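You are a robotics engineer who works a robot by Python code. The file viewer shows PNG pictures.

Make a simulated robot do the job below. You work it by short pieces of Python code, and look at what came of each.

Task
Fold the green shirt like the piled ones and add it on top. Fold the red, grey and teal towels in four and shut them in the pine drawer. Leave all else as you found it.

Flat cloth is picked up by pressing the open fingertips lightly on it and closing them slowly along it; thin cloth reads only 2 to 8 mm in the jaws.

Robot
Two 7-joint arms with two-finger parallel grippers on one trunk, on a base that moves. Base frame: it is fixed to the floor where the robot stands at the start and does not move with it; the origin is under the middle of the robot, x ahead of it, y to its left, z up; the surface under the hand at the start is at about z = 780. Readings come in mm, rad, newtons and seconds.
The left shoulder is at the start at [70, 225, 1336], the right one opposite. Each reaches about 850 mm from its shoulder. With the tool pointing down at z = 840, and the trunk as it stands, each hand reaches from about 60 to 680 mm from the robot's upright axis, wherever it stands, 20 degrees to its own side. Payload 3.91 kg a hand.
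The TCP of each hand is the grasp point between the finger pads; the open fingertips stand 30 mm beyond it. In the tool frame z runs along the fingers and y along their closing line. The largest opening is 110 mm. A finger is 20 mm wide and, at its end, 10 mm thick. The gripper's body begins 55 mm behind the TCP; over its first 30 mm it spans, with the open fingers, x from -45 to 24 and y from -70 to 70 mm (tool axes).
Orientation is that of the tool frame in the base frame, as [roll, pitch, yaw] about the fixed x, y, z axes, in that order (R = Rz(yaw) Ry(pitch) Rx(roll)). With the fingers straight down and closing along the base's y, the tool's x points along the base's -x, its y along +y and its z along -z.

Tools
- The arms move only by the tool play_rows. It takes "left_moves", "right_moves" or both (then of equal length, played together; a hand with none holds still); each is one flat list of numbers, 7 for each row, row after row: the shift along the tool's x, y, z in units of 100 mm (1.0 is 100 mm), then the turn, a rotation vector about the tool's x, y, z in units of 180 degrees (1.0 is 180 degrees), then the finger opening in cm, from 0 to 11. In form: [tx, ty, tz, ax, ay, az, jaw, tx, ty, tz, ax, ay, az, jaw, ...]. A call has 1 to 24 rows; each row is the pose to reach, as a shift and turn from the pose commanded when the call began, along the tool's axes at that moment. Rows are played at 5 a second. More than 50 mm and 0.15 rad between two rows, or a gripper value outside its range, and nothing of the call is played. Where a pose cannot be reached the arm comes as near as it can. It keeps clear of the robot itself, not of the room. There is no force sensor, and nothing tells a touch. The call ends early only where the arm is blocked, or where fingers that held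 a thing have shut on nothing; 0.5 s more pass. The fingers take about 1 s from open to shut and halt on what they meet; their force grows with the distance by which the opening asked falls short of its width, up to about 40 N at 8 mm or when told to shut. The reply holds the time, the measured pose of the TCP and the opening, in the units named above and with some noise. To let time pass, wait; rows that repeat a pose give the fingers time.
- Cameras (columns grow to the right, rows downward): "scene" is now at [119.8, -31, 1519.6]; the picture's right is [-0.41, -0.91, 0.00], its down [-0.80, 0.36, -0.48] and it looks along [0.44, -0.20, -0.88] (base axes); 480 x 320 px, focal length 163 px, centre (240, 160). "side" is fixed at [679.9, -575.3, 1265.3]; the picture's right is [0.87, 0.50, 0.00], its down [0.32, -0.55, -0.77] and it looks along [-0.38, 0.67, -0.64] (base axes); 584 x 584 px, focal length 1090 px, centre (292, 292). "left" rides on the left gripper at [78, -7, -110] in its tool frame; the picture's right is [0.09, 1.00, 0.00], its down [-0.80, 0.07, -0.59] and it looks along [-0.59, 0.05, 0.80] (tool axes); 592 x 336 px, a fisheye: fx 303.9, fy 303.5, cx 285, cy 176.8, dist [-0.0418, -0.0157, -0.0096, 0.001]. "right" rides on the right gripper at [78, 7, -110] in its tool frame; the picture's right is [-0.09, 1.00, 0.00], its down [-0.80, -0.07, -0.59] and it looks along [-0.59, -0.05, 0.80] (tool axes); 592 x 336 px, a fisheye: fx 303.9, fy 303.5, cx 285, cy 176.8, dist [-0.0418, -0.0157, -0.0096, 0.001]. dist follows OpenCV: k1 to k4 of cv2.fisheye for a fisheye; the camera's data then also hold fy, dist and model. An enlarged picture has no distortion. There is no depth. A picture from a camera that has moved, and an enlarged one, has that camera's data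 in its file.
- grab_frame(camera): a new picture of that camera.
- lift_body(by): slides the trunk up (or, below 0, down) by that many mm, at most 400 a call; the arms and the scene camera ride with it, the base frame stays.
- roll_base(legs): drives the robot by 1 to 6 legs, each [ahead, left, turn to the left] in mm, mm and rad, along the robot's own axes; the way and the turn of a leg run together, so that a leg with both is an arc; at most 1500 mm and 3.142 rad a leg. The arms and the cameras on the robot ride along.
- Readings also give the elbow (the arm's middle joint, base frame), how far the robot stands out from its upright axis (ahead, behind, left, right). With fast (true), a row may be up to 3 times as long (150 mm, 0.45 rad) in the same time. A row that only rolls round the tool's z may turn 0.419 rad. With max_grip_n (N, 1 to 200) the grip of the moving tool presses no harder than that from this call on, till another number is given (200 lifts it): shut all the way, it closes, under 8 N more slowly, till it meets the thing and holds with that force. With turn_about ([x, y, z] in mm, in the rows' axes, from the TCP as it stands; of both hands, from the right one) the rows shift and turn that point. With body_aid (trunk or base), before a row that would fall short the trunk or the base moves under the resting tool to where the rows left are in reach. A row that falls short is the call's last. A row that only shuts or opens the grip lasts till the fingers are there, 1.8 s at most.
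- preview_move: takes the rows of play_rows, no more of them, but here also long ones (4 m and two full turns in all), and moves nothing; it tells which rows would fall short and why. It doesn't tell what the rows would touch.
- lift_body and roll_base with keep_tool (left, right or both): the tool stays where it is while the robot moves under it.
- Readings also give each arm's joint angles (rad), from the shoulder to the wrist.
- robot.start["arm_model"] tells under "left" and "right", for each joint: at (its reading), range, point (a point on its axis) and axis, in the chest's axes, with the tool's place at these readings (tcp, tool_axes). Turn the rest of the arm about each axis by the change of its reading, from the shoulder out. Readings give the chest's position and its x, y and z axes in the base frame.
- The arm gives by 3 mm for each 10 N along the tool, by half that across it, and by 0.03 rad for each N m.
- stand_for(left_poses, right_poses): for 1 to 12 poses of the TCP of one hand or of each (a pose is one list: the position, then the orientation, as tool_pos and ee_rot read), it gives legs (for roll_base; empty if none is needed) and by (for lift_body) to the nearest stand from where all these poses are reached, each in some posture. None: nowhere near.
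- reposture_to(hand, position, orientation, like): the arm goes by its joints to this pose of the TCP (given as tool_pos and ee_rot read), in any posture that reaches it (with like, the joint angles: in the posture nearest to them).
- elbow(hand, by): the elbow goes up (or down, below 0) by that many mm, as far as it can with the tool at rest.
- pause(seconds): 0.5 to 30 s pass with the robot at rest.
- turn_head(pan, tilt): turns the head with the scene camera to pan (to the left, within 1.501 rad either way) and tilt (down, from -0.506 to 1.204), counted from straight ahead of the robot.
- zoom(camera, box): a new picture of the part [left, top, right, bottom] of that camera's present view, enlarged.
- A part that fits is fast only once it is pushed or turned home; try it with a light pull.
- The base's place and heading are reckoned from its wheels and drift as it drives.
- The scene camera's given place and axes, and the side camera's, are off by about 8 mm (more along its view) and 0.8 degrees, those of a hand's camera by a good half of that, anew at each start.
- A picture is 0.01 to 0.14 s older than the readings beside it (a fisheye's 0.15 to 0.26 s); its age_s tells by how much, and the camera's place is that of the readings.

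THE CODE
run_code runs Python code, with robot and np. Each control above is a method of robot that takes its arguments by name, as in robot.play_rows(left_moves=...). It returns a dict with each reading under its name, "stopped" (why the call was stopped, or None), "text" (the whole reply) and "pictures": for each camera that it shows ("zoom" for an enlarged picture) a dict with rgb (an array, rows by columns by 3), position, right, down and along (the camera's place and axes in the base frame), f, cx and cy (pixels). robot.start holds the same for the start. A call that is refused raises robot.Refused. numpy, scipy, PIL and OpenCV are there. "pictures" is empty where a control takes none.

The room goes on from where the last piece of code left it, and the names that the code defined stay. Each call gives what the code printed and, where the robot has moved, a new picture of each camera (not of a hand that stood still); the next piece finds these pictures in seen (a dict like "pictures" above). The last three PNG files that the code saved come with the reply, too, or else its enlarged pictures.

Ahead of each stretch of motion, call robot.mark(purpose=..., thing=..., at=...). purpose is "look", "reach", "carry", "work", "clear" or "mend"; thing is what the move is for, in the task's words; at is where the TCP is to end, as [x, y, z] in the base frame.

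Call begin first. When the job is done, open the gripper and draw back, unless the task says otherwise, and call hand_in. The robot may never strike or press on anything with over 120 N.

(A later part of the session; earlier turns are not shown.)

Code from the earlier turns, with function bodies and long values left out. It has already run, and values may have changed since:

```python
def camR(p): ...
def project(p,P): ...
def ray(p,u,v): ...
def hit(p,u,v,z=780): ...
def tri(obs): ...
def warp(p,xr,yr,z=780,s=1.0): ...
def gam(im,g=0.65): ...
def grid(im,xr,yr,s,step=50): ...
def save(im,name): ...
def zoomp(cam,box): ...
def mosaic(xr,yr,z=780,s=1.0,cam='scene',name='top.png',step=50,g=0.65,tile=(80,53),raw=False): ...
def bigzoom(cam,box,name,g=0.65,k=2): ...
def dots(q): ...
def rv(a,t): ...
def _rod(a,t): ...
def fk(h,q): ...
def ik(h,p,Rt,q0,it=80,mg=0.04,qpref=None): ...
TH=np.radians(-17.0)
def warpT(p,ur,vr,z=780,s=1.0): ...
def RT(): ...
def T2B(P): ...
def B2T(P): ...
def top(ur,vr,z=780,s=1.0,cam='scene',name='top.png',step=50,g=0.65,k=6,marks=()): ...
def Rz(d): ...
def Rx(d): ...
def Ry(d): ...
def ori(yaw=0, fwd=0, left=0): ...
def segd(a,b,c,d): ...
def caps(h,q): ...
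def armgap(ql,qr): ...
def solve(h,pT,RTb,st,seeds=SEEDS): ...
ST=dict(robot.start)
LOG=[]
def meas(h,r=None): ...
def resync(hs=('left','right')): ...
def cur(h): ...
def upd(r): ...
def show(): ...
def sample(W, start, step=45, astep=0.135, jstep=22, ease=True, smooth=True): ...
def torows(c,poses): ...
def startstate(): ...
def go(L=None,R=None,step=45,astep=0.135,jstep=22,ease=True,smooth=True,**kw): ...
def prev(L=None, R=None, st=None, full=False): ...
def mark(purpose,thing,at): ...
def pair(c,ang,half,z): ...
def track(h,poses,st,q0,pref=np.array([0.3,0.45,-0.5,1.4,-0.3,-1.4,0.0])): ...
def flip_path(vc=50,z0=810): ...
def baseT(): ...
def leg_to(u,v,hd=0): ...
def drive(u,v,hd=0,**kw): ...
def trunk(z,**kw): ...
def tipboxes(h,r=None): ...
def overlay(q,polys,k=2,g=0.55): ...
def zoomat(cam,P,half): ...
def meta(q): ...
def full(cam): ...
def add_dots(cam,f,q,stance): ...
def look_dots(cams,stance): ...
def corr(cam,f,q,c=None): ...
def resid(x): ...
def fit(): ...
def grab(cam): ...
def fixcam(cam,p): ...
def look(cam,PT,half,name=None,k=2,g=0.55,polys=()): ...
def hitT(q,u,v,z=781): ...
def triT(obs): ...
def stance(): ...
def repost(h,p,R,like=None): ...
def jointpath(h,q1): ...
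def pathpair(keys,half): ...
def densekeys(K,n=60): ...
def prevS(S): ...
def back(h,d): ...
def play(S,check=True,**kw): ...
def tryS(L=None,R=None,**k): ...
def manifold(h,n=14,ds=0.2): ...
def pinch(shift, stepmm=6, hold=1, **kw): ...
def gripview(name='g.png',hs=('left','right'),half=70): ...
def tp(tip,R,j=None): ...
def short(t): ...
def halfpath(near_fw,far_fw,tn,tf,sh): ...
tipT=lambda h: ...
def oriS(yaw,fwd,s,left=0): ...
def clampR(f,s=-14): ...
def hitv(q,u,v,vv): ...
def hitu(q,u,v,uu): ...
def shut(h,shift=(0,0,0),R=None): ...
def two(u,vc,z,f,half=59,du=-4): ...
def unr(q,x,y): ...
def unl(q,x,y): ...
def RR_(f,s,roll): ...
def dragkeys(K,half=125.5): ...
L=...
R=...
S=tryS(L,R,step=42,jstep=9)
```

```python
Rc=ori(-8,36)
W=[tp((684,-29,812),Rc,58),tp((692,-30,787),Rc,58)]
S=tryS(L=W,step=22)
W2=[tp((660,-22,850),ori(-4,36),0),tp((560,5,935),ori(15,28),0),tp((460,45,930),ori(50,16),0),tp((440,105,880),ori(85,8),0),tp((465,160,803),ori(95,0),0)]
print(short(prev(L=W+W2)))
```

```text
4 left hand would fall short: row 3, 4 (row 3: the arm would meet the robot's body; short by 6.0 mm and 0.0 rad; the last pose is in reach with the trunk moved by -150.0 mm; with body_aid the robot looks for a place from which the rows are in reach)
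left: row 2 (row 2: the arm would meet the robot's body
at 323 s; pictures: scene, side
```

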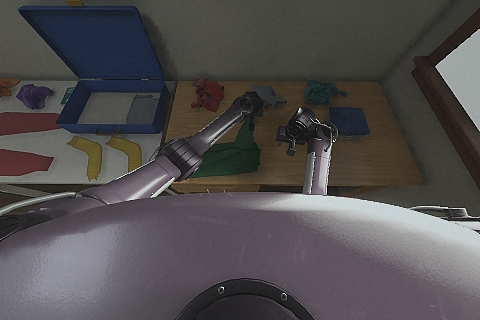

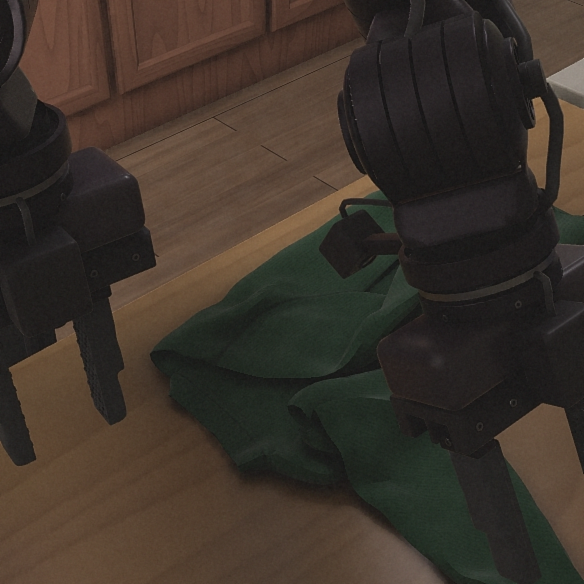

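```python
for az,f,cz in [(-20,36,1330),(-22,42,1330),(-15,34,1300),(-15,30,1290)]:
    Rc=Rz(az)@ori(0,f)
    W=[tp((684,-27,812),Rc,58),tp((692,-30,787),Rc,58)]
    print(az,f,cz,short(prev(L=W+W2,st=(6,17,0.6,cz))))
```

```text
-20 36 1330 OK
-22 42 1330 OK
-15 34 1300 OK
-15 30 1290 OK
at 323 s; pictures: scene, side
```

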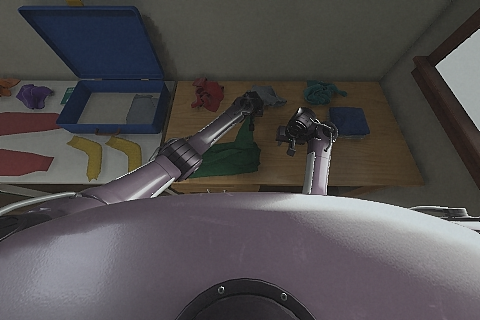

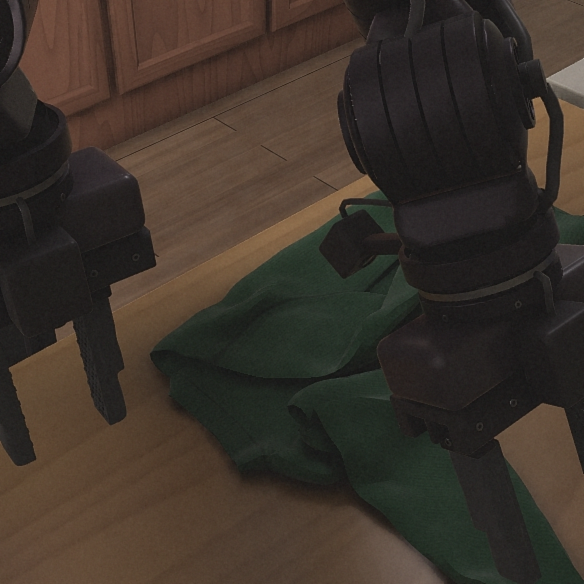

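```python
Rc=Rz(-20)@ori(0,36)
mark('reach','green shirt',(675,-24,811))
S=tryS(L=[tp((686,-28,812),Rc,58),tp((694,-31,787.5),Rc,58)],step=22); play(S)
pinch({'left':(0,0,0)},stepmm=12); show()
if ST['left_gripper_width']>1.5:
    mark('work','green shirt',(430,55,935))
    S=tryS(L=[tp((655,-20,860),Rz(-12)@ori(0,34),0),tp((560,2,950),ori(10,28),0),tp((470,30,950),ori(40,18),0),tp((425,60,905),ori(65,12),0)],step=34); play(S); show()
d=look('side',[470,60,830],280,name='d.png',k=2)
c=look('scene',[460,70,800],70,name='s.png',k=3)
b=look('right',[480,20,810],140,k=2); save(b['im'],'r.png')
```

```text
5 every row is in reach
left T [677.8 -27.3 810.3] d [ 0.4 -2.4 -1.5] jaw 4.7 q [0.841, -0.23, -0.881, 0.297, -0.19, -0.449, 0.703]
right T [ 474.6 -175.7  899.9] d [-0.4 -0.7 -0.1] jaw 37.4 q [0.098, -0.15, 0.244, 1.709, -1.169, -1.714, 1.103]
t 328.6 base [ 6. 17.] 0.6 chest z 1330.4 out [700.0, 260.0, 290.0, 310.0]
15 every row is in reach
left T [417.6  59.5 932. ] d [-1.2 -0.5 -2.3] jaw 4.3 q [0.063, 0.175, -0.71, 1.929, 0.199, -1.71, 1.651]
right T [ 475.2 -175.2  899.7] d [ 0.2 -0.2 -0.3] jaw 37.4 q [0.099, -0.15, 0.244, 1.707, -1.169, -1.716, 1.103]
t 332.0 base [ 6. 17.] 0.6 chest z 1329.8 out [500.0, 260.0, 330.0, 310.0]
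at 332 s; pictures: scene, left, side, d.png, s.png, r.png
```

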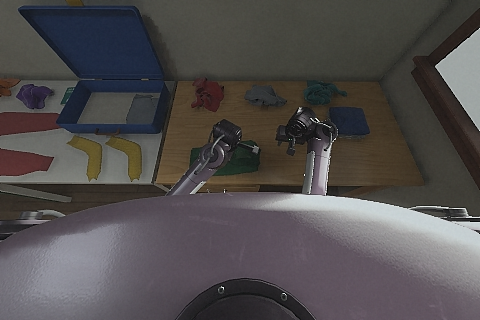

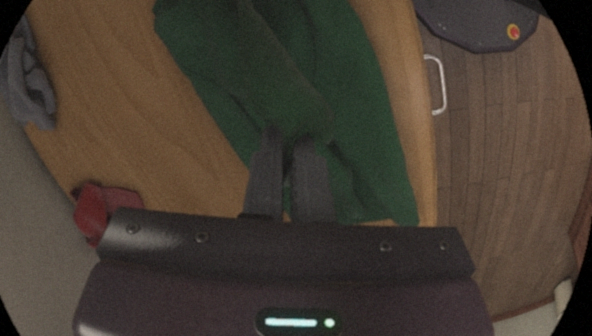

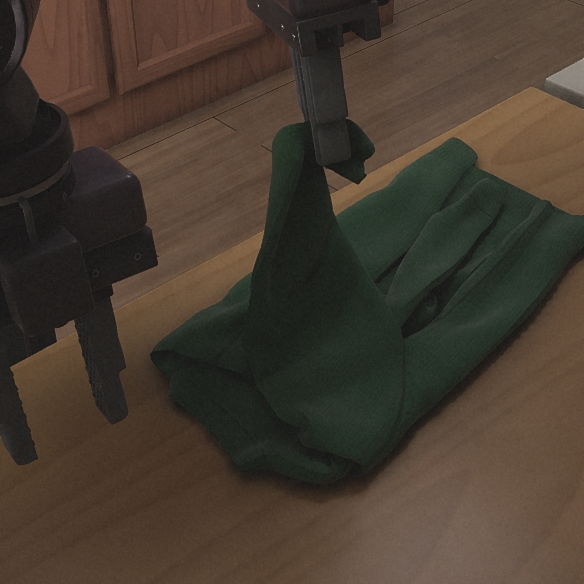

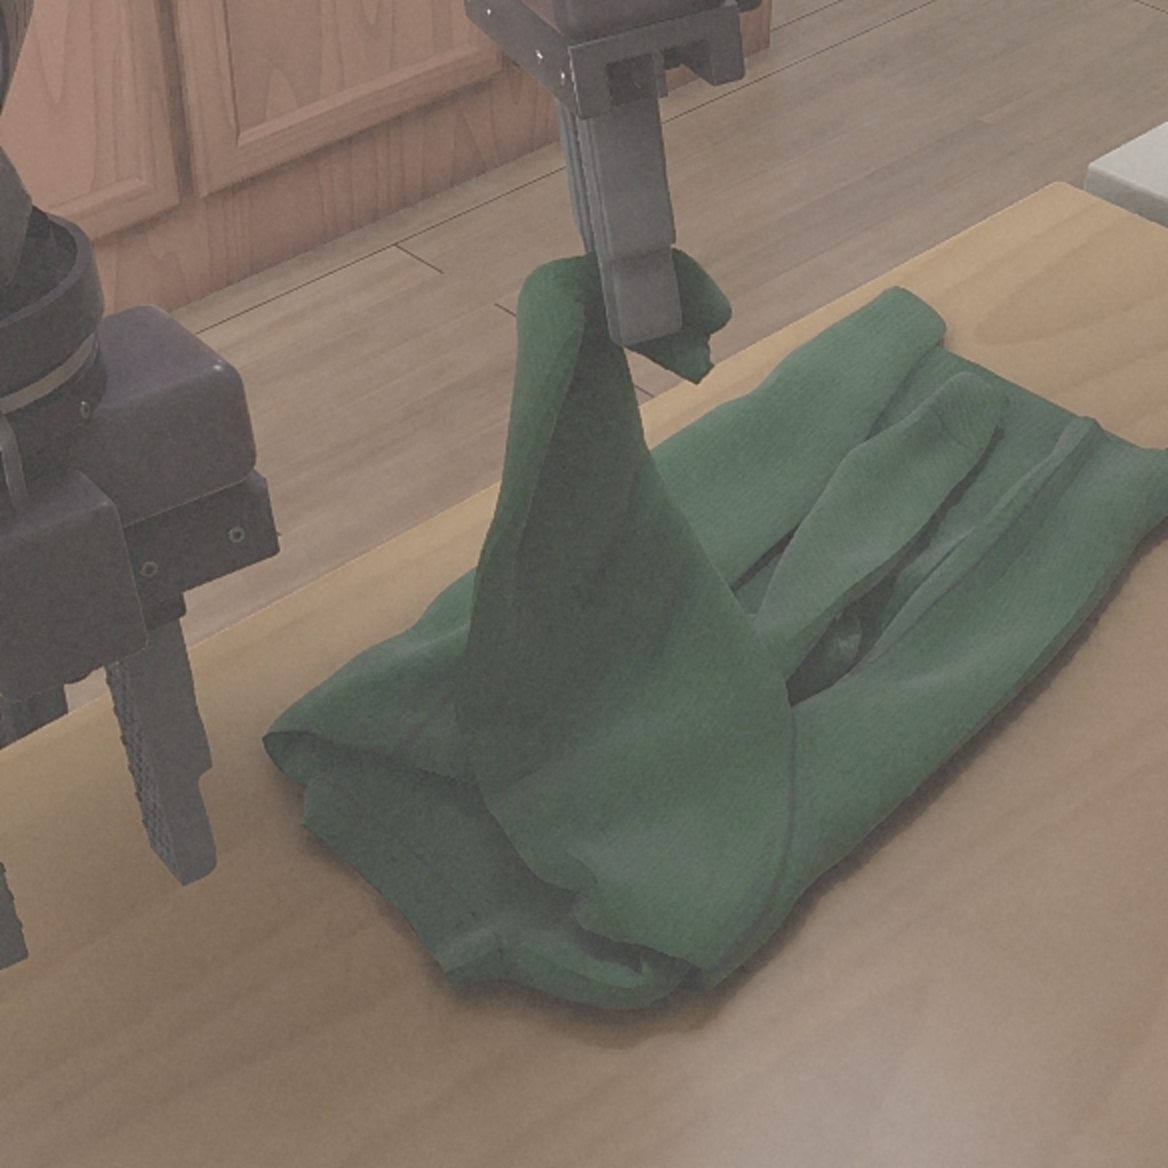

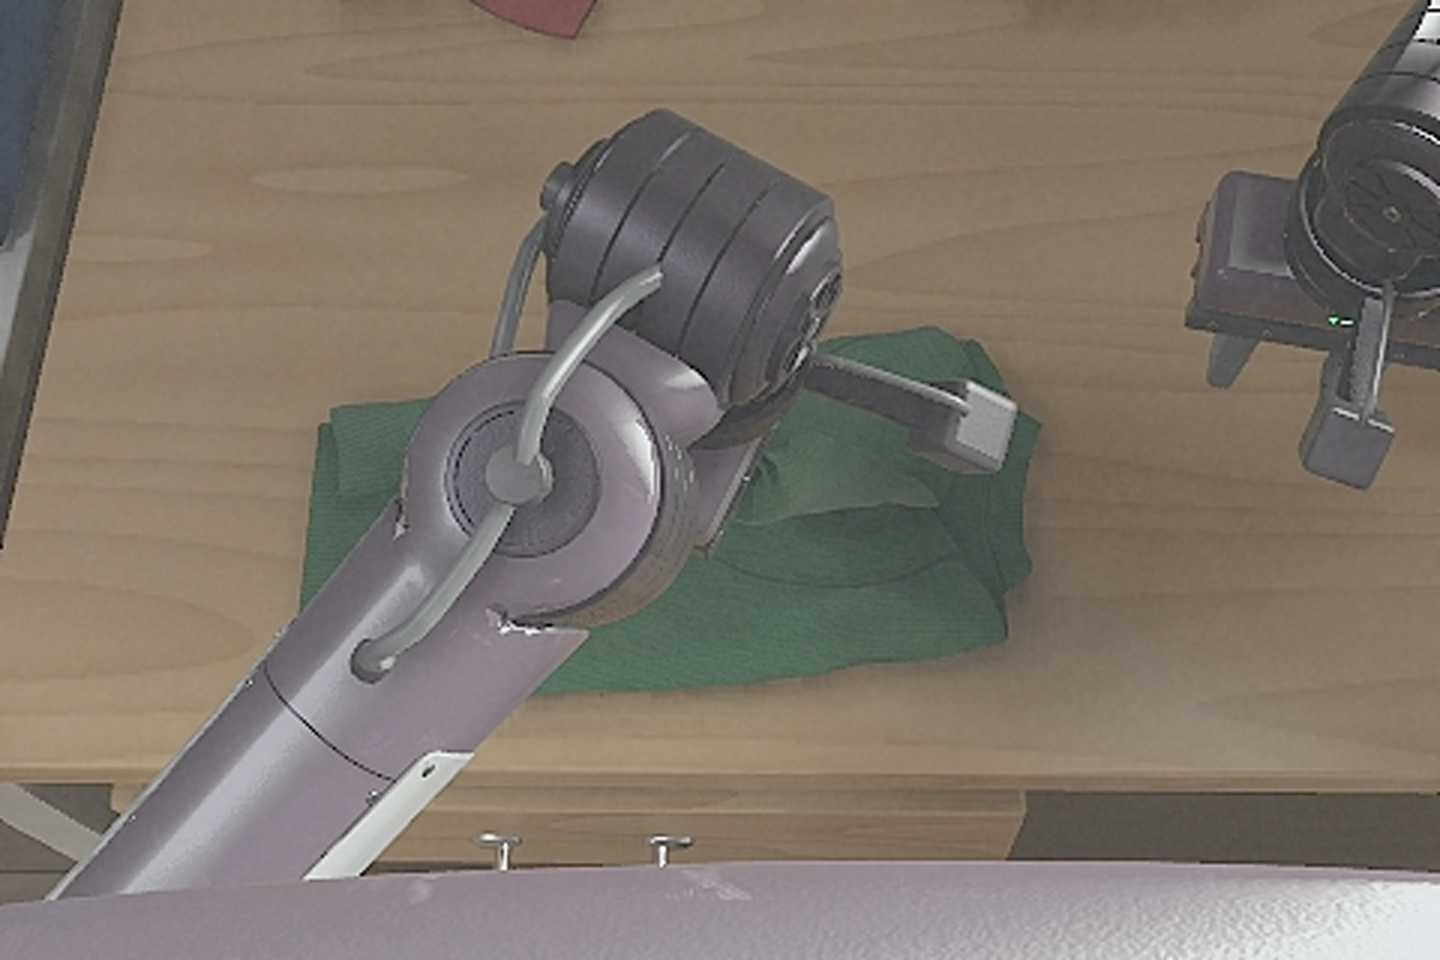

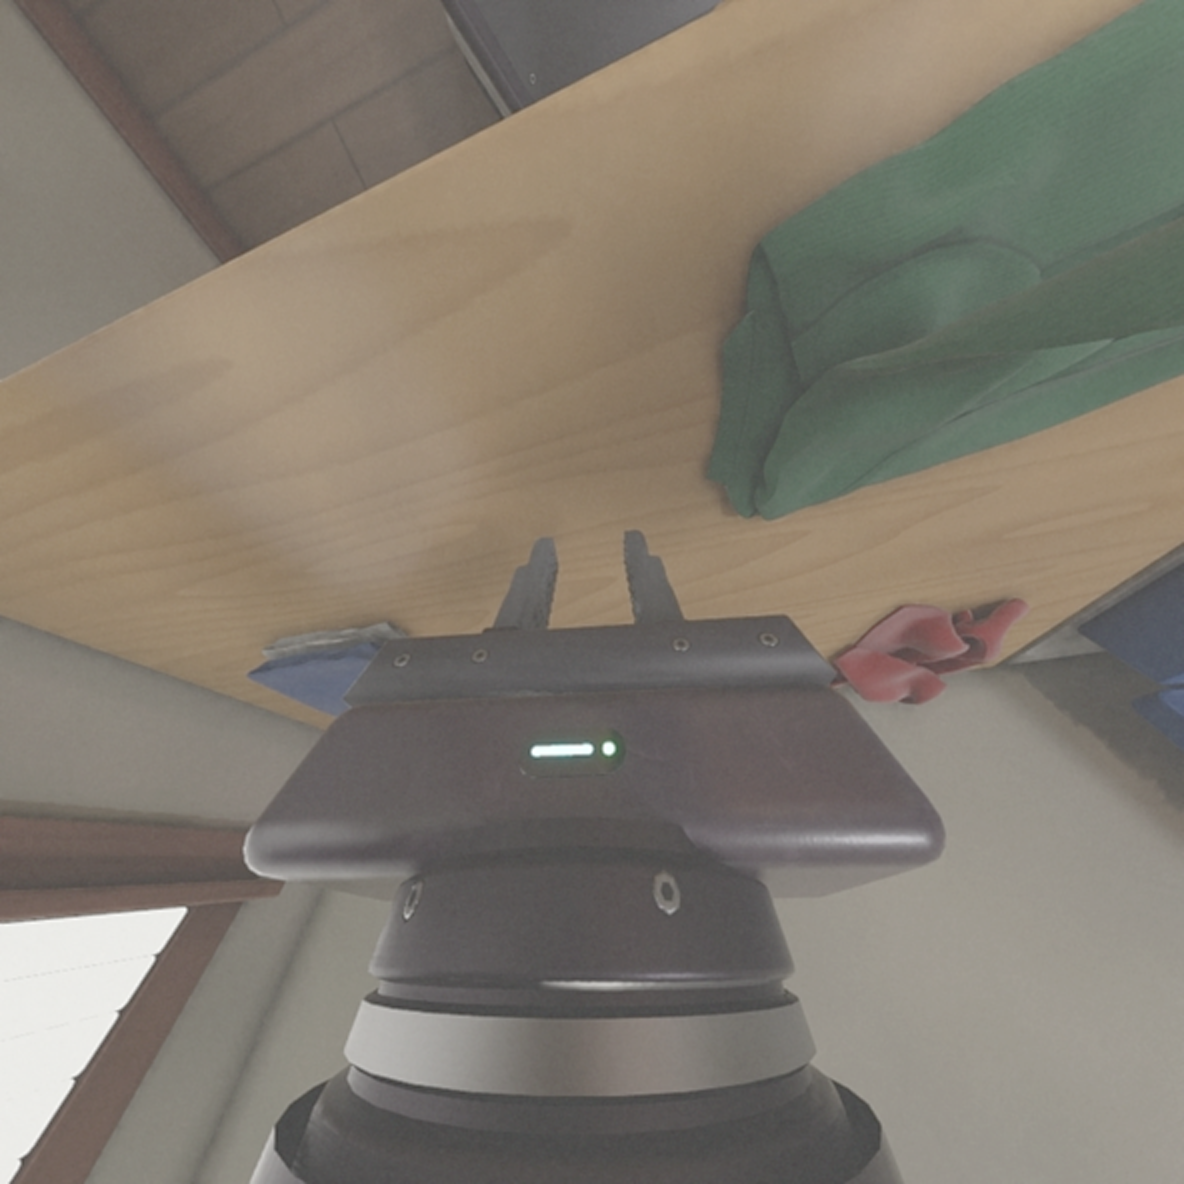

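```python
mark('work','green shirt',(472,168,832))
S=tryS(L=[tp((440,110,880),ori(85,8)),tp((462,152,830),ori(100,2)),tp((472,168,801),ori(104,0))],step=26); play(S)
mark('clear','green shirt',(400,140,920))
S=tryS(L=[tp((472,168,802),ori(104,0),24),tp((471,168,830),ori(102,0),34),((430,160,915),ori(60,8),40),((385,150,925),ori(20,15),40)],step=34,jstep=12); play(S); show()
top((300,620),(-130,330),z=790,s=2.8,name='top2.png')
d=look('side',[450,110,790],250,name='d.png',k=2)
top((300,620),(-130,200),z=790,s=2.8,cam='right',name='top.png',k=3)
```

```text
8 every row is in reach
15 every row is in reach
left T [384.3 149.9 923.5] d [-0.7 -0.1 -1.5] jaw 39.4 q [-0.265, 0.239, -0.374, 2.15, -0.112, -1.573, 0.885]
right T [ 475.2 -175.   899.7] d [ 0.2 -0.  -0.3] jaw 37.4 q [0.101, -0.15, 0.244, 1.705, -1.169, -1.716, 1.103]
t 338.3 base [ 6. 17.] 0.6 chest z 1329.8 out [500.0, 260.0, 360.0, 310.0]
at 338 s; pictures: scene, left, side, top2.png, d.png, top.png
```

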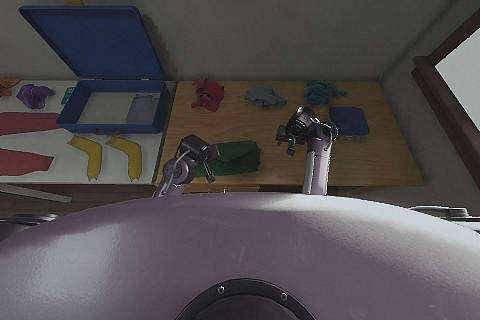

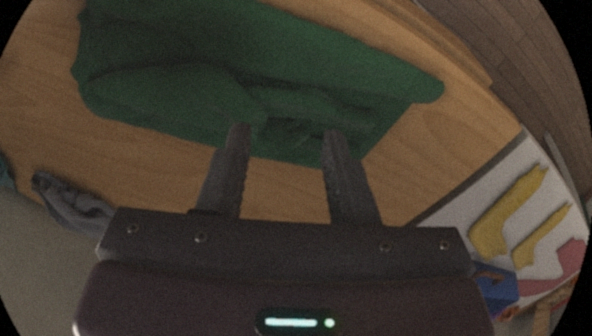

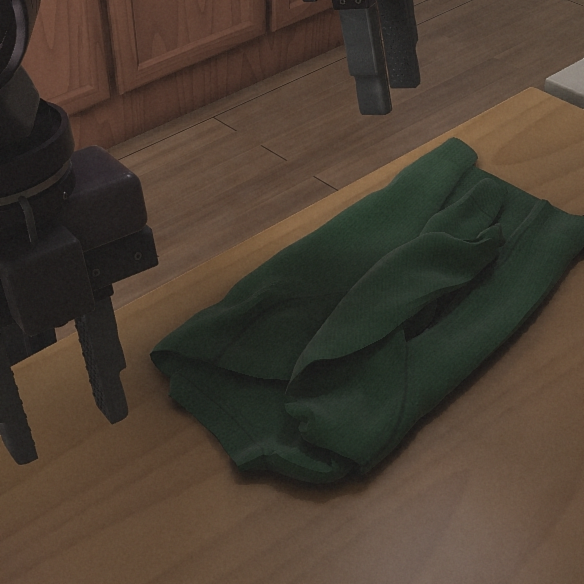

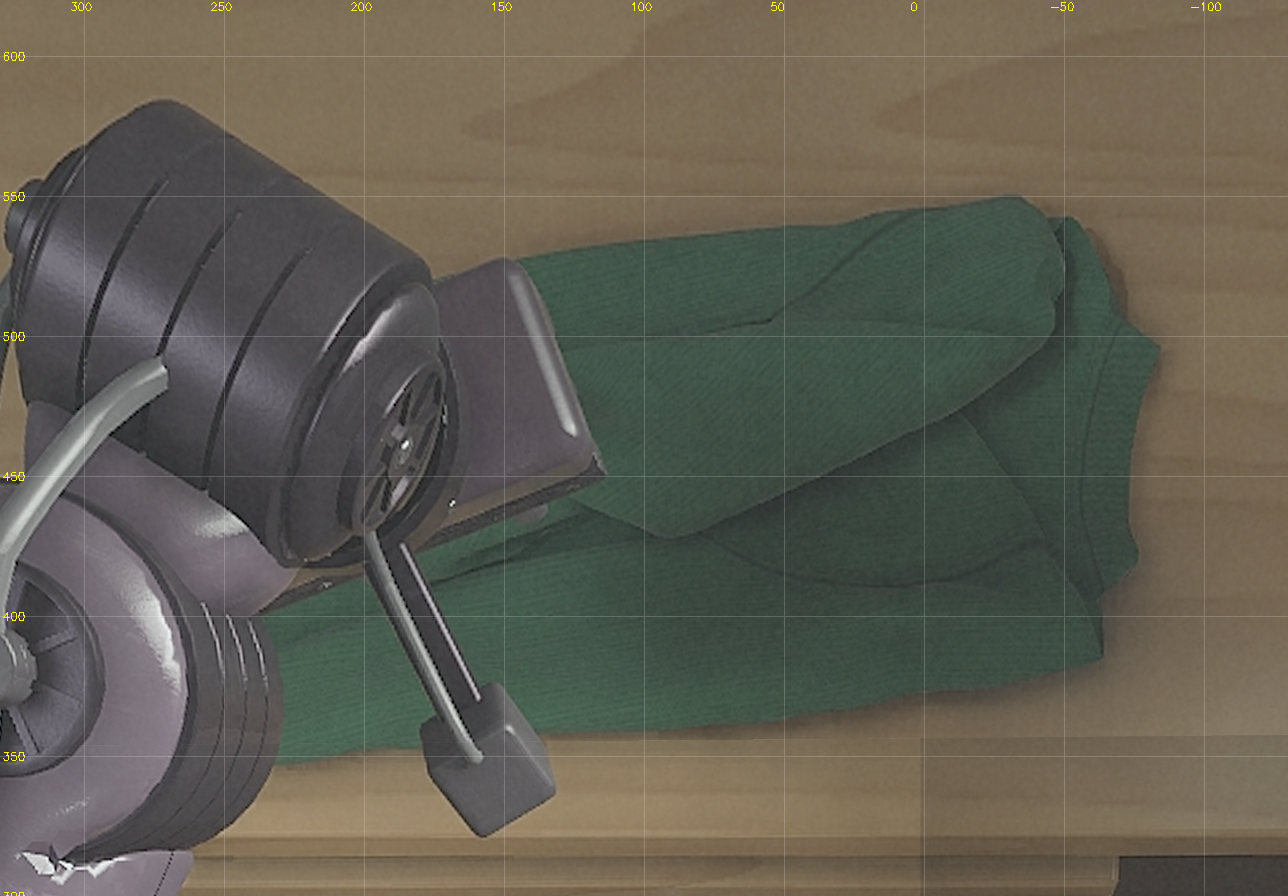

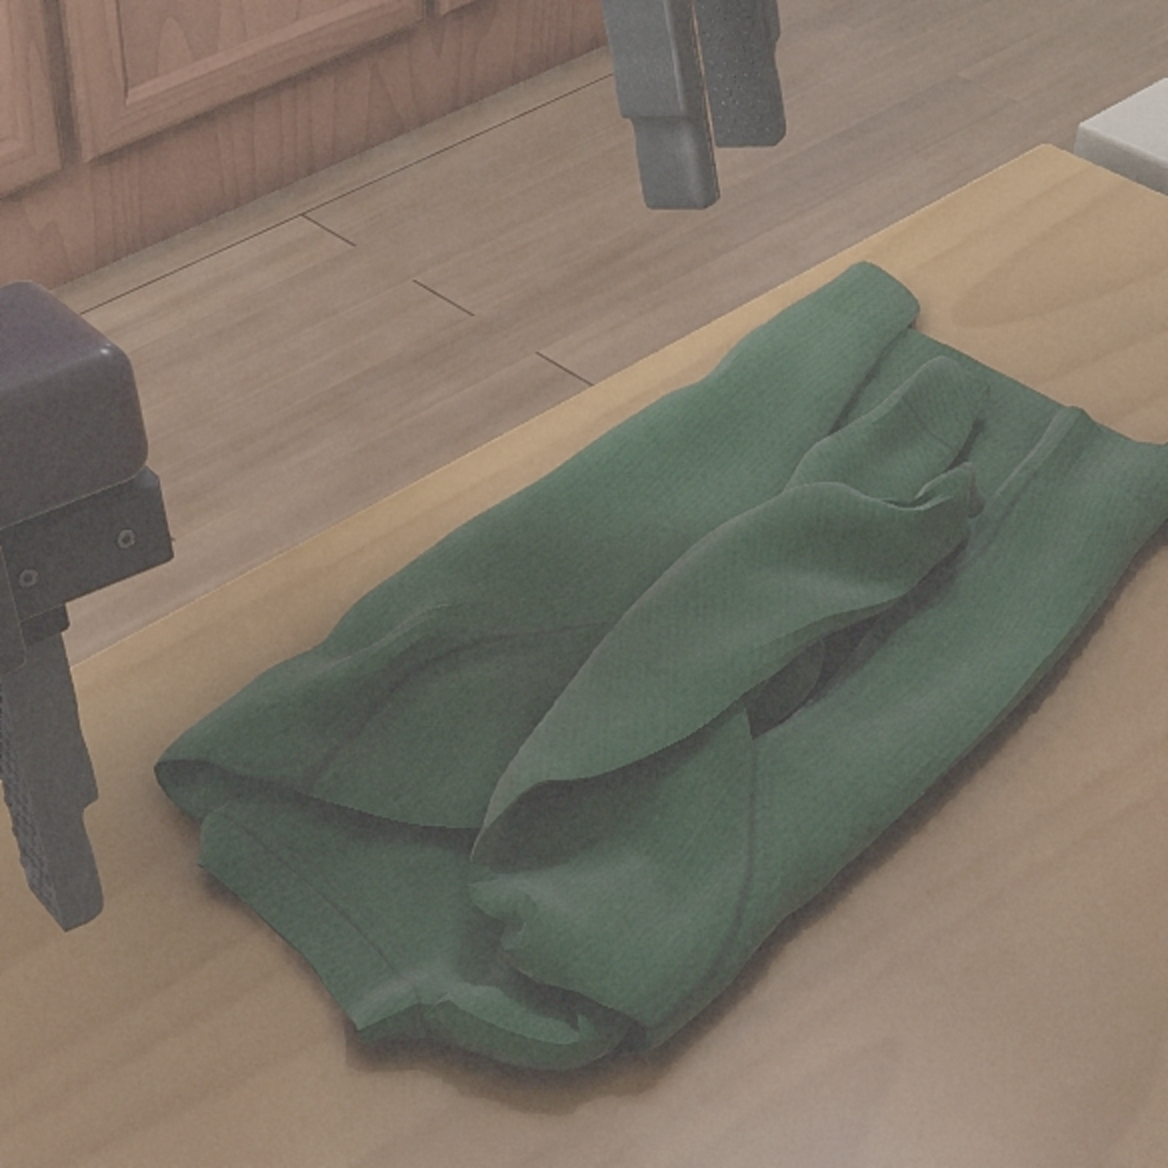

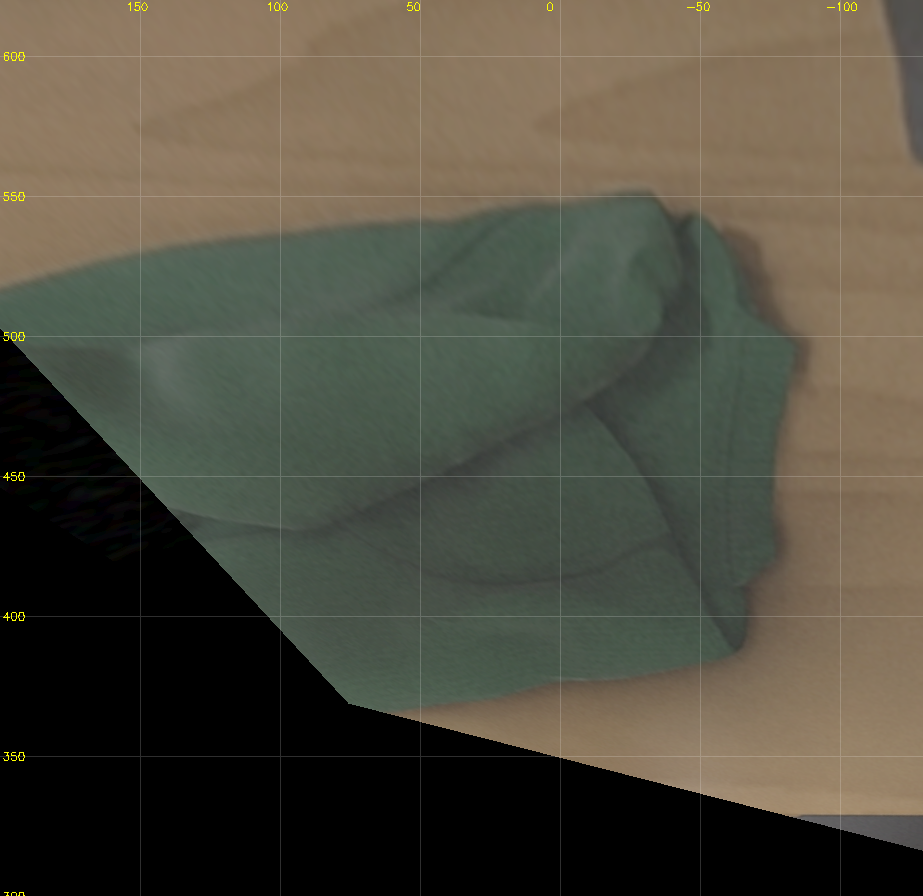

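```python
AX=6.5
def hf(s,z,lean=0,tn=6,tf=-6,c0=(462,-42)):
    # s: travel along the strip from the pinch; near hand left, far hand right
    c=np.array(c0)+s*np.array([-np.sin(np.radians(AX)),np.cos(np.radians(AX))]); e=np.array([np.cos(np.radians(AX)),np.sin(np.radians(AX))])
    RL=Rz(AX)@ori(0,tn,lean); RR=Rz(AX)@ori(0,tf,lean)
    return tp((*(c-65*e),z),RL),tp((*(c+65*e),z),RR)
keys=[(0,840),(0,784),(25,850),(140,915),(250,850),(285,805)]
L=[hf(*k)[0] for k in keys]; R=[hf(*k)[1] for k in keys]
for st in [(6,17,0.6,1330),(20,90,0,1330),(-20,90,0,1300),(40,90,0,1300),(0,110,0,1280),(-30,60,8,1280),(30,20,15,1300),(0,60,10,1300)]:
    print(st,short(prev(L,R,st=st)))
```

```text
(6, 17, 0.6, 1330) left: row 1, 2 (row 1: the arm would meet the other arm | right: row 1, 5, 6 (row 1: the arm would meet the other arm
(20, 90, 0, 1330) left: row 1 (row 1: the arm would meet the other arm | right: row 1, 6 (row 1: the arm would meet the other arm
(-20, 90, 0, 1300) left: row 1, 2, 3 (row 1: the arm would meet the robot's body | right: row 3, 5, 6 (row 3: the arm would meet the other arm
(40, 90, 0, 1300) left: row 1, 2 (row 1: the arm would meet the other arm | right: row 1, 2, 6 (row 1: the arm would meet the robot's body
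(0, 110, 0, 1280) left: row 1, 2, 3 (row 1: the arm would meet the robot's body | right: row 1, 2, 6 (row 1: the arm would meet the robot's body
(-30, 60, 8, 1280) left: row 1, 2, 3, 4 (row 1: the arm would meet the robot's body | right: row 1, 4, 5, 6 (row 1: the arm would meet the robot's body
(30, 20, 15, 1300) left: row 1, 2 (row 1: the arm would meet the robot's body | right: row 2 (row 2: the arm would meet the other arm
(0, 60, 10, 1300) left: row 1, 2, 3, 4 (row 1: the arm would meet the robot's body | right: row 1, 3, 4, 5, 6 (row 1: the arm would meet the robot's body
at 338 s; pictures: scene, side
```

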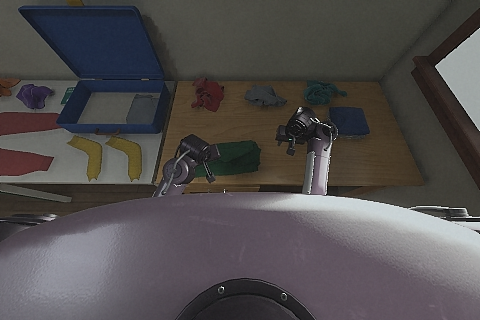

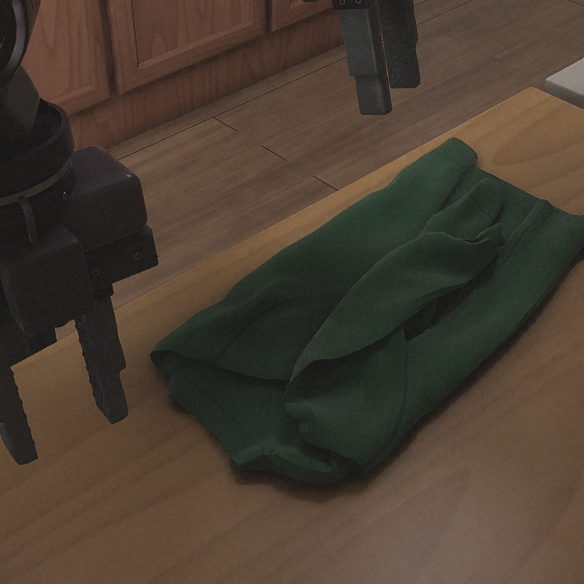

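```python
import re,ast
def parse(t):
    o={}
    for l in t.split('\n'):
        if ': ' in l:
            k,v=l.split(': ',1)
            try:o[k]=ast.literal_eval(v)
            except Exception: o[k]=v
    return o
def desc(R):
    z=R[:,2]; y=R[:,1]; x=R[:,0]
    return 'cam az %4.0f fwd %3.0f left %3.0f'%(np.degrees(np.arctan2(-x[1],-x[0])),np.degrees(np.arctan2(z[0],-z[2])),np.degrees(np.arctan2(z[1],-z[2])))
for t in LOG:
    o=parse(t)
    if 'time' in o and 110<o['time']<185:
        b=o['robot x, y, heading']; s='%5.1f b%s %3.0f c%4.0f'%(o['time'],B2T([b[0],b[1],0])[:2].round(0),np.degrees(b[2]-TH),o['chest position'][2])
        for h in('left','right'):
            p,R_=meas(h,o); s+=' | %s %s j%4.1f'%(B2T(p).round(0),desc(RT().T@R_),o[h+'_gripper_width'])
        print(s)
```

```text
110.6 b[ -4. 111.] -30 c1344 | [ 428. -122.  814.] cam az  180 fwd  -9 left   0 j 0.0 | [ 338. -123.  814.] cam az    0 fwd  10 left  -0 j 2.0
112.0 b[ -4. 111.] -30 c1344 | [ 426. -121.  830.] cam az -180 fwd  -7 left   4 j32.0 | [ 338. -123.  814.] cam az    0 fwd  10 left  -0 j 2.0
112.8 b[ -4. 111.] -30 c1344 | [ 426. -126.  814.] cam az -179 fwd  -7 left   5 j32.0 | [ 337. -123.  814.] cam az    0 fwd  10 left  -0 j 2.0
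115.0 b[ -4. 111.] -30 c1344 | [ 426. -120.  814.] cam az -179 fwd  -7 left   5 j 5.5 | [ 338. -123.  814.] cam az    0 fwd  10 left  -0 j 2.0
116.8 b[ -4. 111.] -30 c1344 | [429. -81. 894.] cam az  179 fwd -10 left  -3 j 0.0 | [336. -86. 894.] cam az    1 fwd  13 left  -4 j 2.0
119.2 b[ -4. 111.] -30 c1344 | [453. -64. 933.] cam az -179 fwd -16 left   4 j56.2 | [339. -26. 940.] cam az    2 fwd  16 left  -8 j 2.0
122.6 b[ -4. 111.] -30 c1344 | [413. -79. 884.] cam az  117 fwd -20 left  14 j52.6 | [339. -26. 940.] cam az    2 fwd  16 left  -8 j 2.0
130.6 b[ -4. 111.] -30 c1344 | [415. -84. 882.] cam az  117 fwd -20 left  14 j 3.5 | [339. -26. 940.] cam az    2 fwd  16 left  -8 j 2.0
133.9 b[ -4. 111.] -30 c1344 | [445. -18. 918.] cam az  179 fwd -10 left  -8 j 3.5 | [338. -24. 937.] cam az    2 fwd  14 left  -8 j 2.0
135.2 b[ -4. 111.] -30 c1344 | [449.   7. 949.] cam az  178 fwd -10 left -10 j 3.5 | [339.   2. 955.] cam az    3 fwd  16 left -10 j 2.0
137.3 b[ -5. 213.] -30 c1344 | [447. 114. 949.] cam az  179 fwd -10 left -10 j 3.5 | [337. 109. 955.] cam az    3 fwd  16 left -10 j 2.0
140.7 b[ -5. 213.] -30 c1344 | [447. 211. 837.] cam az -180 fwd -13 left -42 j 3.5 | [330. 204. 844.] cam az   14 fwd  17 left -18 j 2.0
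159.2 b[ -5. 213.] -30 c1344 | [441. 227. 826.] cam az  179 fwd -14 left -46 j 3.5 | [318. 222. 834.] cam az   12 fwd  17 left -12 j 2.0
163.6 b[ -5. 213.] -30 c1344 | [449. 291. 887.] cam az  179 fwd -14 left -46 j24.6 | [285. 200. 899.] cam az    5 fwd  18 left   0 j24.2
165.9 b[-128.  132.]   1 c1344 | [219. 428. 887.] cam az -150 fwd  17 left -45 j24.6 | [124. 266. 900.] cam az   36 fwd  16 left   9 j24.2
169.6 b[-128.  132.]   1 c1344 | [220. 428. 887.] cam az -150 fwd  17 left -45 j24.6 | [201. -33. 801.] cam az  104 fwd  88 left  82 j24.2
173.7 b[-128.  132.]   1 c1344 | [226. 112. 793.] cam az -104 fwd  88 left -82 j24.6 | [201. -34. 801.] cam az  104 fwd  88 left  82 j24.2
176.6 b[-128.  132.]   1 c1344 | [286. 188. 813.] cam az -104 fwd  88 left -82 j71.8 | [201. -33. 801.] cam az  104 fwd  88 left  82 j24.2
179.3 b[-128.  132.]   1 c1344 | [285. 188. 812.] cam az -104 fwd  88 left -82 j71.8 | [286. 101. 795.] cam az  104 fwd  88 left  83 j67.1
180.4 b[-128.  132.]   1 c1344 | [285. 188. 812.] cam az -104 fwd  88 left -82 j71.8 | [286. 101. 794.] cam az  104 fwd  88 left  82 j 7.0
183.0 b[-128.  132.]   1 c1344 | [285. 234. 829.] cam az -104 fwd  88 left -81 j61.6 | [285. 101. 809.] cam az  104 fwd  88 left  82 j 7.0
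184.1 b[-128.  132.]   1 c1344 | [306. 228. 824.] cam az -104 fwd  82 left -61 j41.7 | [285. 101. 809.] cam az  104 fwd  88 left  82 j 7.0
at 338 s; pictures: none, as the robot has not moved
```

```python
def turnkey(c,rot,z,jaw=104,sl=105,sr=110,zr=None):
    a=Rz(AX+rot)@np.array([0,1,0.]); C=np.array([c[0],c[1],0.]); Rt=ori(-90+AX+rot,0)
    return (C+sl*a+[0,0,z],Rt,jaw),(C-sr*a+[0,0,z if zr is None else zr],Rt,jaw)
keysT=[((460,88),12),((478,74),30),((490,56),52),((488,42),70),((475,34),83.5)]
K=[turnkey((444,95),0,860),turnkey((444,95),0,811.5)]+[turnkey(c,r,811.5) for c,r in keysT]
L=[k[0] for k in K]; R=[k[1] for k in K]
for st in [(6,17,0.6,1330),(6,17,0.6,1300),(30,20,0,1300)]:
    print(st,short(prev(L,R,st=st)))
print([k[0].round(0) for k in L],[k[0].round(0) for k in R])
top((300,620),(-130,330),z=788,s=2.8,cam='left',name='top.png',k=3,marks=[L[1][0][:2]+s*57*L[1][1][:2,1] for s in(1,-1)]+[R[1][0][:2]+s*57*R[1][1][:2,1] for s in(1,-1)])
```

```text
(6, 17, 0.6, 1330) OK
(6, 17, 0.6, 1300) OK
(30, 20, 0, 1300) OK
[array([432., 199., 860.]), array([432., 199., 812.]), array([427., 188., 812.]), array([416., 158., 812.]), array([400., 111., 812.]), array([386.,  67., 812.]), array([370.,  34., 812.])] [array([456., -14., 860.]), array([456., -14., 812.]), array([495., -16., 812.]), array([543., -14., 812.]), array([584.,  -1., 812.]), array([595.,  16., 812.]), array([585.,  34., 812.])]
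at 338 s; pictures: scene, side, top.png
```

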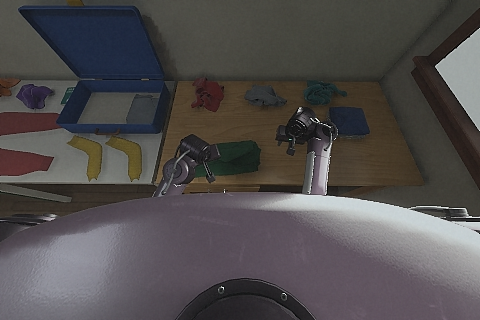

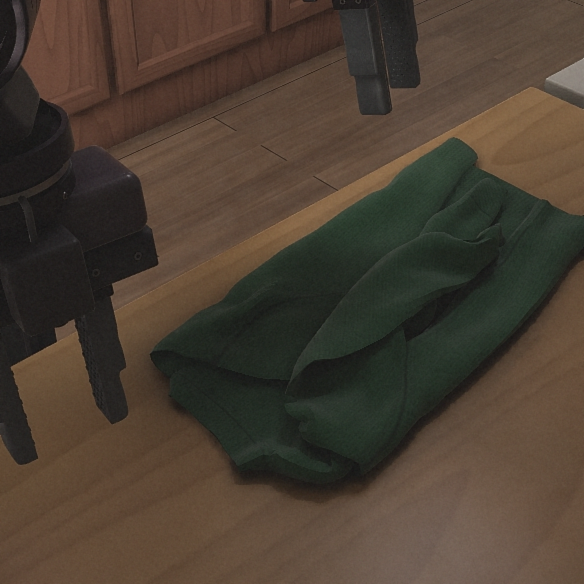

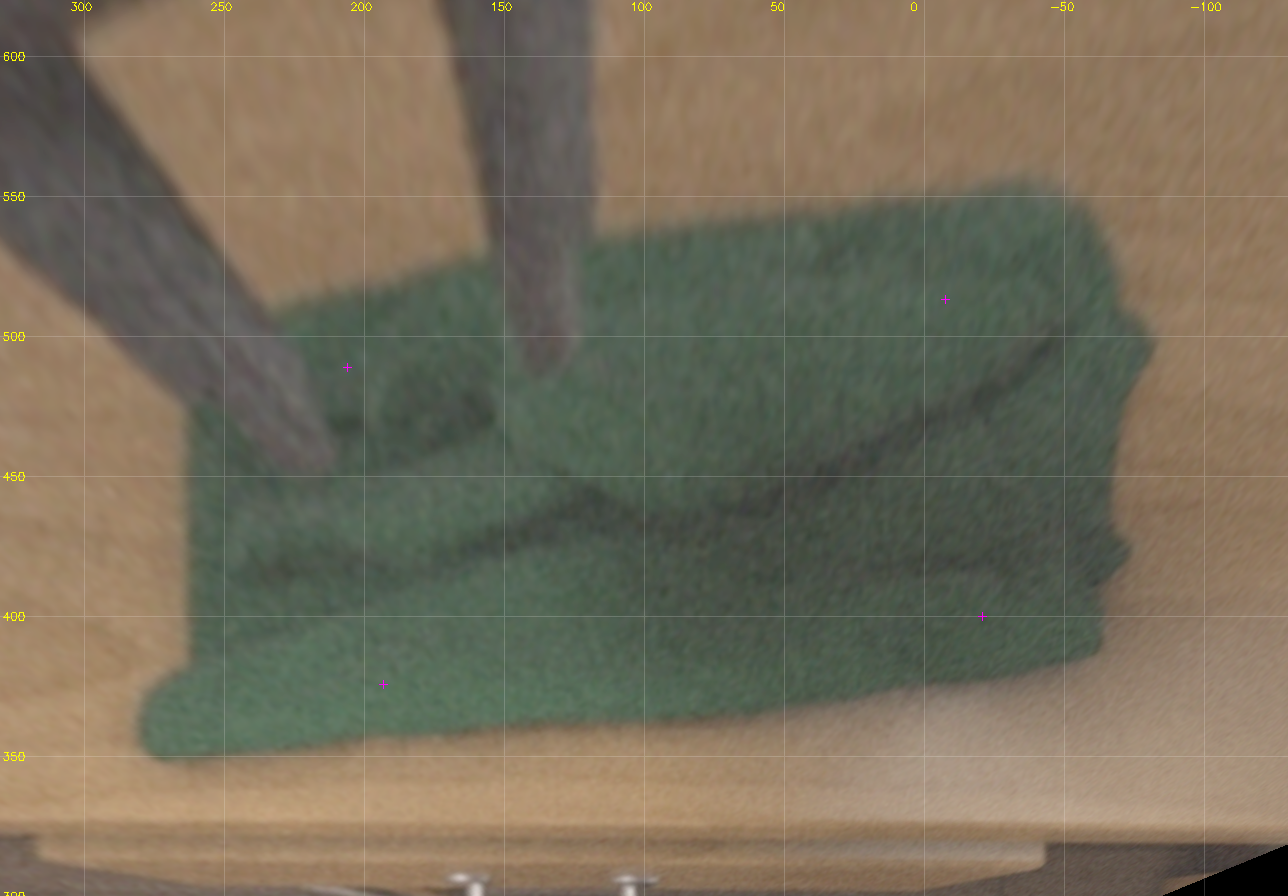

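```python
mark('reach','green shirt',(436,199,812))
K=[turnkey((448,95),0,875),turnkey((448,95),0,832),turnkey((448,95),0,812,zr=812.5)]
L=[((420,185,915),ori(-45,6),80)]+[k[0] for k in K]; R=[((465,-80,900),ori(-50,4),80)]+[k[1] for k in K]
S=tryS(L,R,step=34); play(S); show()
mark('work','green shirt',(419,158,812))
K=[turnkey(c,r,812,zr=812.5) for c,r in [((463,88),12),((481,74),30)]]
S=tryS([k[0] for k in K],[k[1] for k in K],step=14,astep=0.09); play(S); show()
d=look('side',[460,80,790],270,name='d.png',k=2)
c=look('scene',[470,70,790],62,name='s.png',k=3)
```

```text
17 left hand would fall short: row 7, 8, 9, 10, 11, 12, 13, 14, 15 (row 7: the arm would meet the robot's body; short by 5.0 mm and 0.122 rad; another posture of the arm reaches the last pose; with body_aid the robot looks for a place from which the rows are in reach)
left hand would fall short: row 7, 8, 9, 10, 11, 12, 13, 14, 15 (row 7: the arm would meet the robot's body; short by 5.0 mm and 0.122 rad; another posture of the arm reaches the last pose; with body_aid the robot looks for a place from which the rows are in reach)
Traceback (most recent call last):
  File "code136", line 4, in <module>
    S=tryS(L,R,step=34); play(S); show()
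                         ~~~~^^^
  File "code36", line 6, in play
    if 'every row is in reach' not in t: print(t); raise RuntimeError('preview failed, nothing moved')
                                                   ^^^^^^^^^^^^^^^^^^^^^^^^^^^^^^^^^^^^^^^^^^^^^^^^^^^
RuntimeError: preview failed, nothing moved
at 338 s; pictures: scene, side
```

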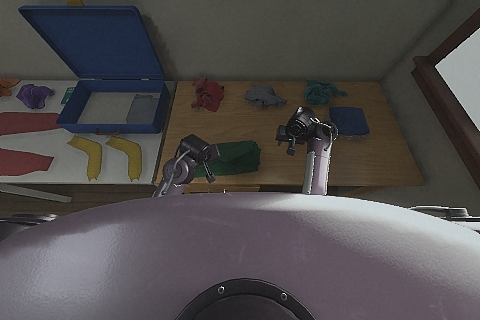

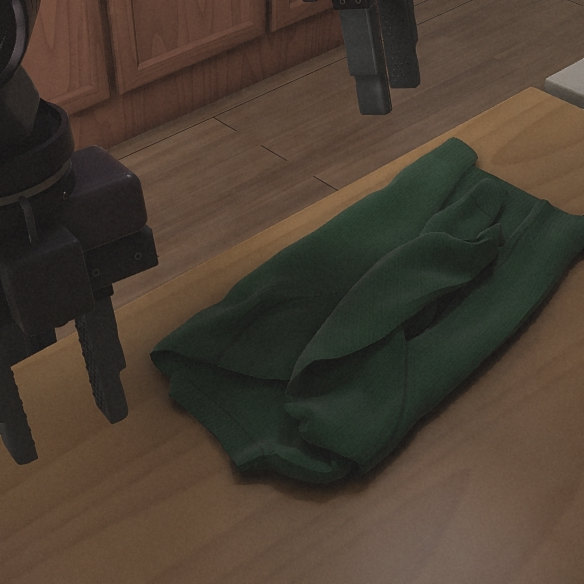

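```python
K=[turnkey((448,95),0,868),turnkey((448,95),0,832),turnkey((448,95),0,812,zr=812.5)]
L=[((412,190,900),ori(-45,14),80),((428,199,862),ori(-80,9),104),((435,199,832),ori(-83.5,2),104),K[2][0]]; R=[((465,-80,900),ori(-50,4),80)]+[k[1] for k in K]
S=tryS(L,R,step=34); play(S); show()
mark('work','green shirt',(419,158,812))
K=[turnkey(c,r,812,zr=812.5) for c,r in [((463,88),12),((481,74),30)]]
S=tryS([k[0] for k in K],[k[1] for k in K],step=14,astep=0.09); play(S); show()
d=look('side',[460,80,790],270,name='d.png',k=2)
c=look('scene',[470,70,790],62,name='s.png',k=3)
```

```text
16 every row is in reach
left T [436.3 200.4 814.8] d [0.2 1.1 2.8] jaw 104.1 q [0.031, 0.031, 0.009, 1.525, -0.941, -1.536, -0.541]
right T [461.2 -13.9 814.7] d [0.8 0.4 2.2] jaw 103.4 q [0.168, -0.049, -0.412, 1.361, -0.368, -1.524, 2.257]
t 342.0 base [ 6. 17.] 0.6 chest z 1330.8 out [520.0, 260.0, 290.0, 280.0]
8 every row is in reach
left T [419.  160.2 814.9] d [0.4 1.8 2.9] jaw 104.1 q [-0.045, 0.024, -0.141, 1.609, -0.641, -1.557, -0.168]
right T [547.4 -14.2 814.5] d [0.9 0.2 2. ] jaw 103.4 q [0.517, -0.086, -0.374, 0.911, -0.62, -1.386, 1.929]
t 344.2 base [ 6. 17.] 0.6 chest z 1330.4 out [600.0, 260.0, 280.0, 280.0]
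at 346 s; pictures: scene, right, left, side, d.png, s.png
```

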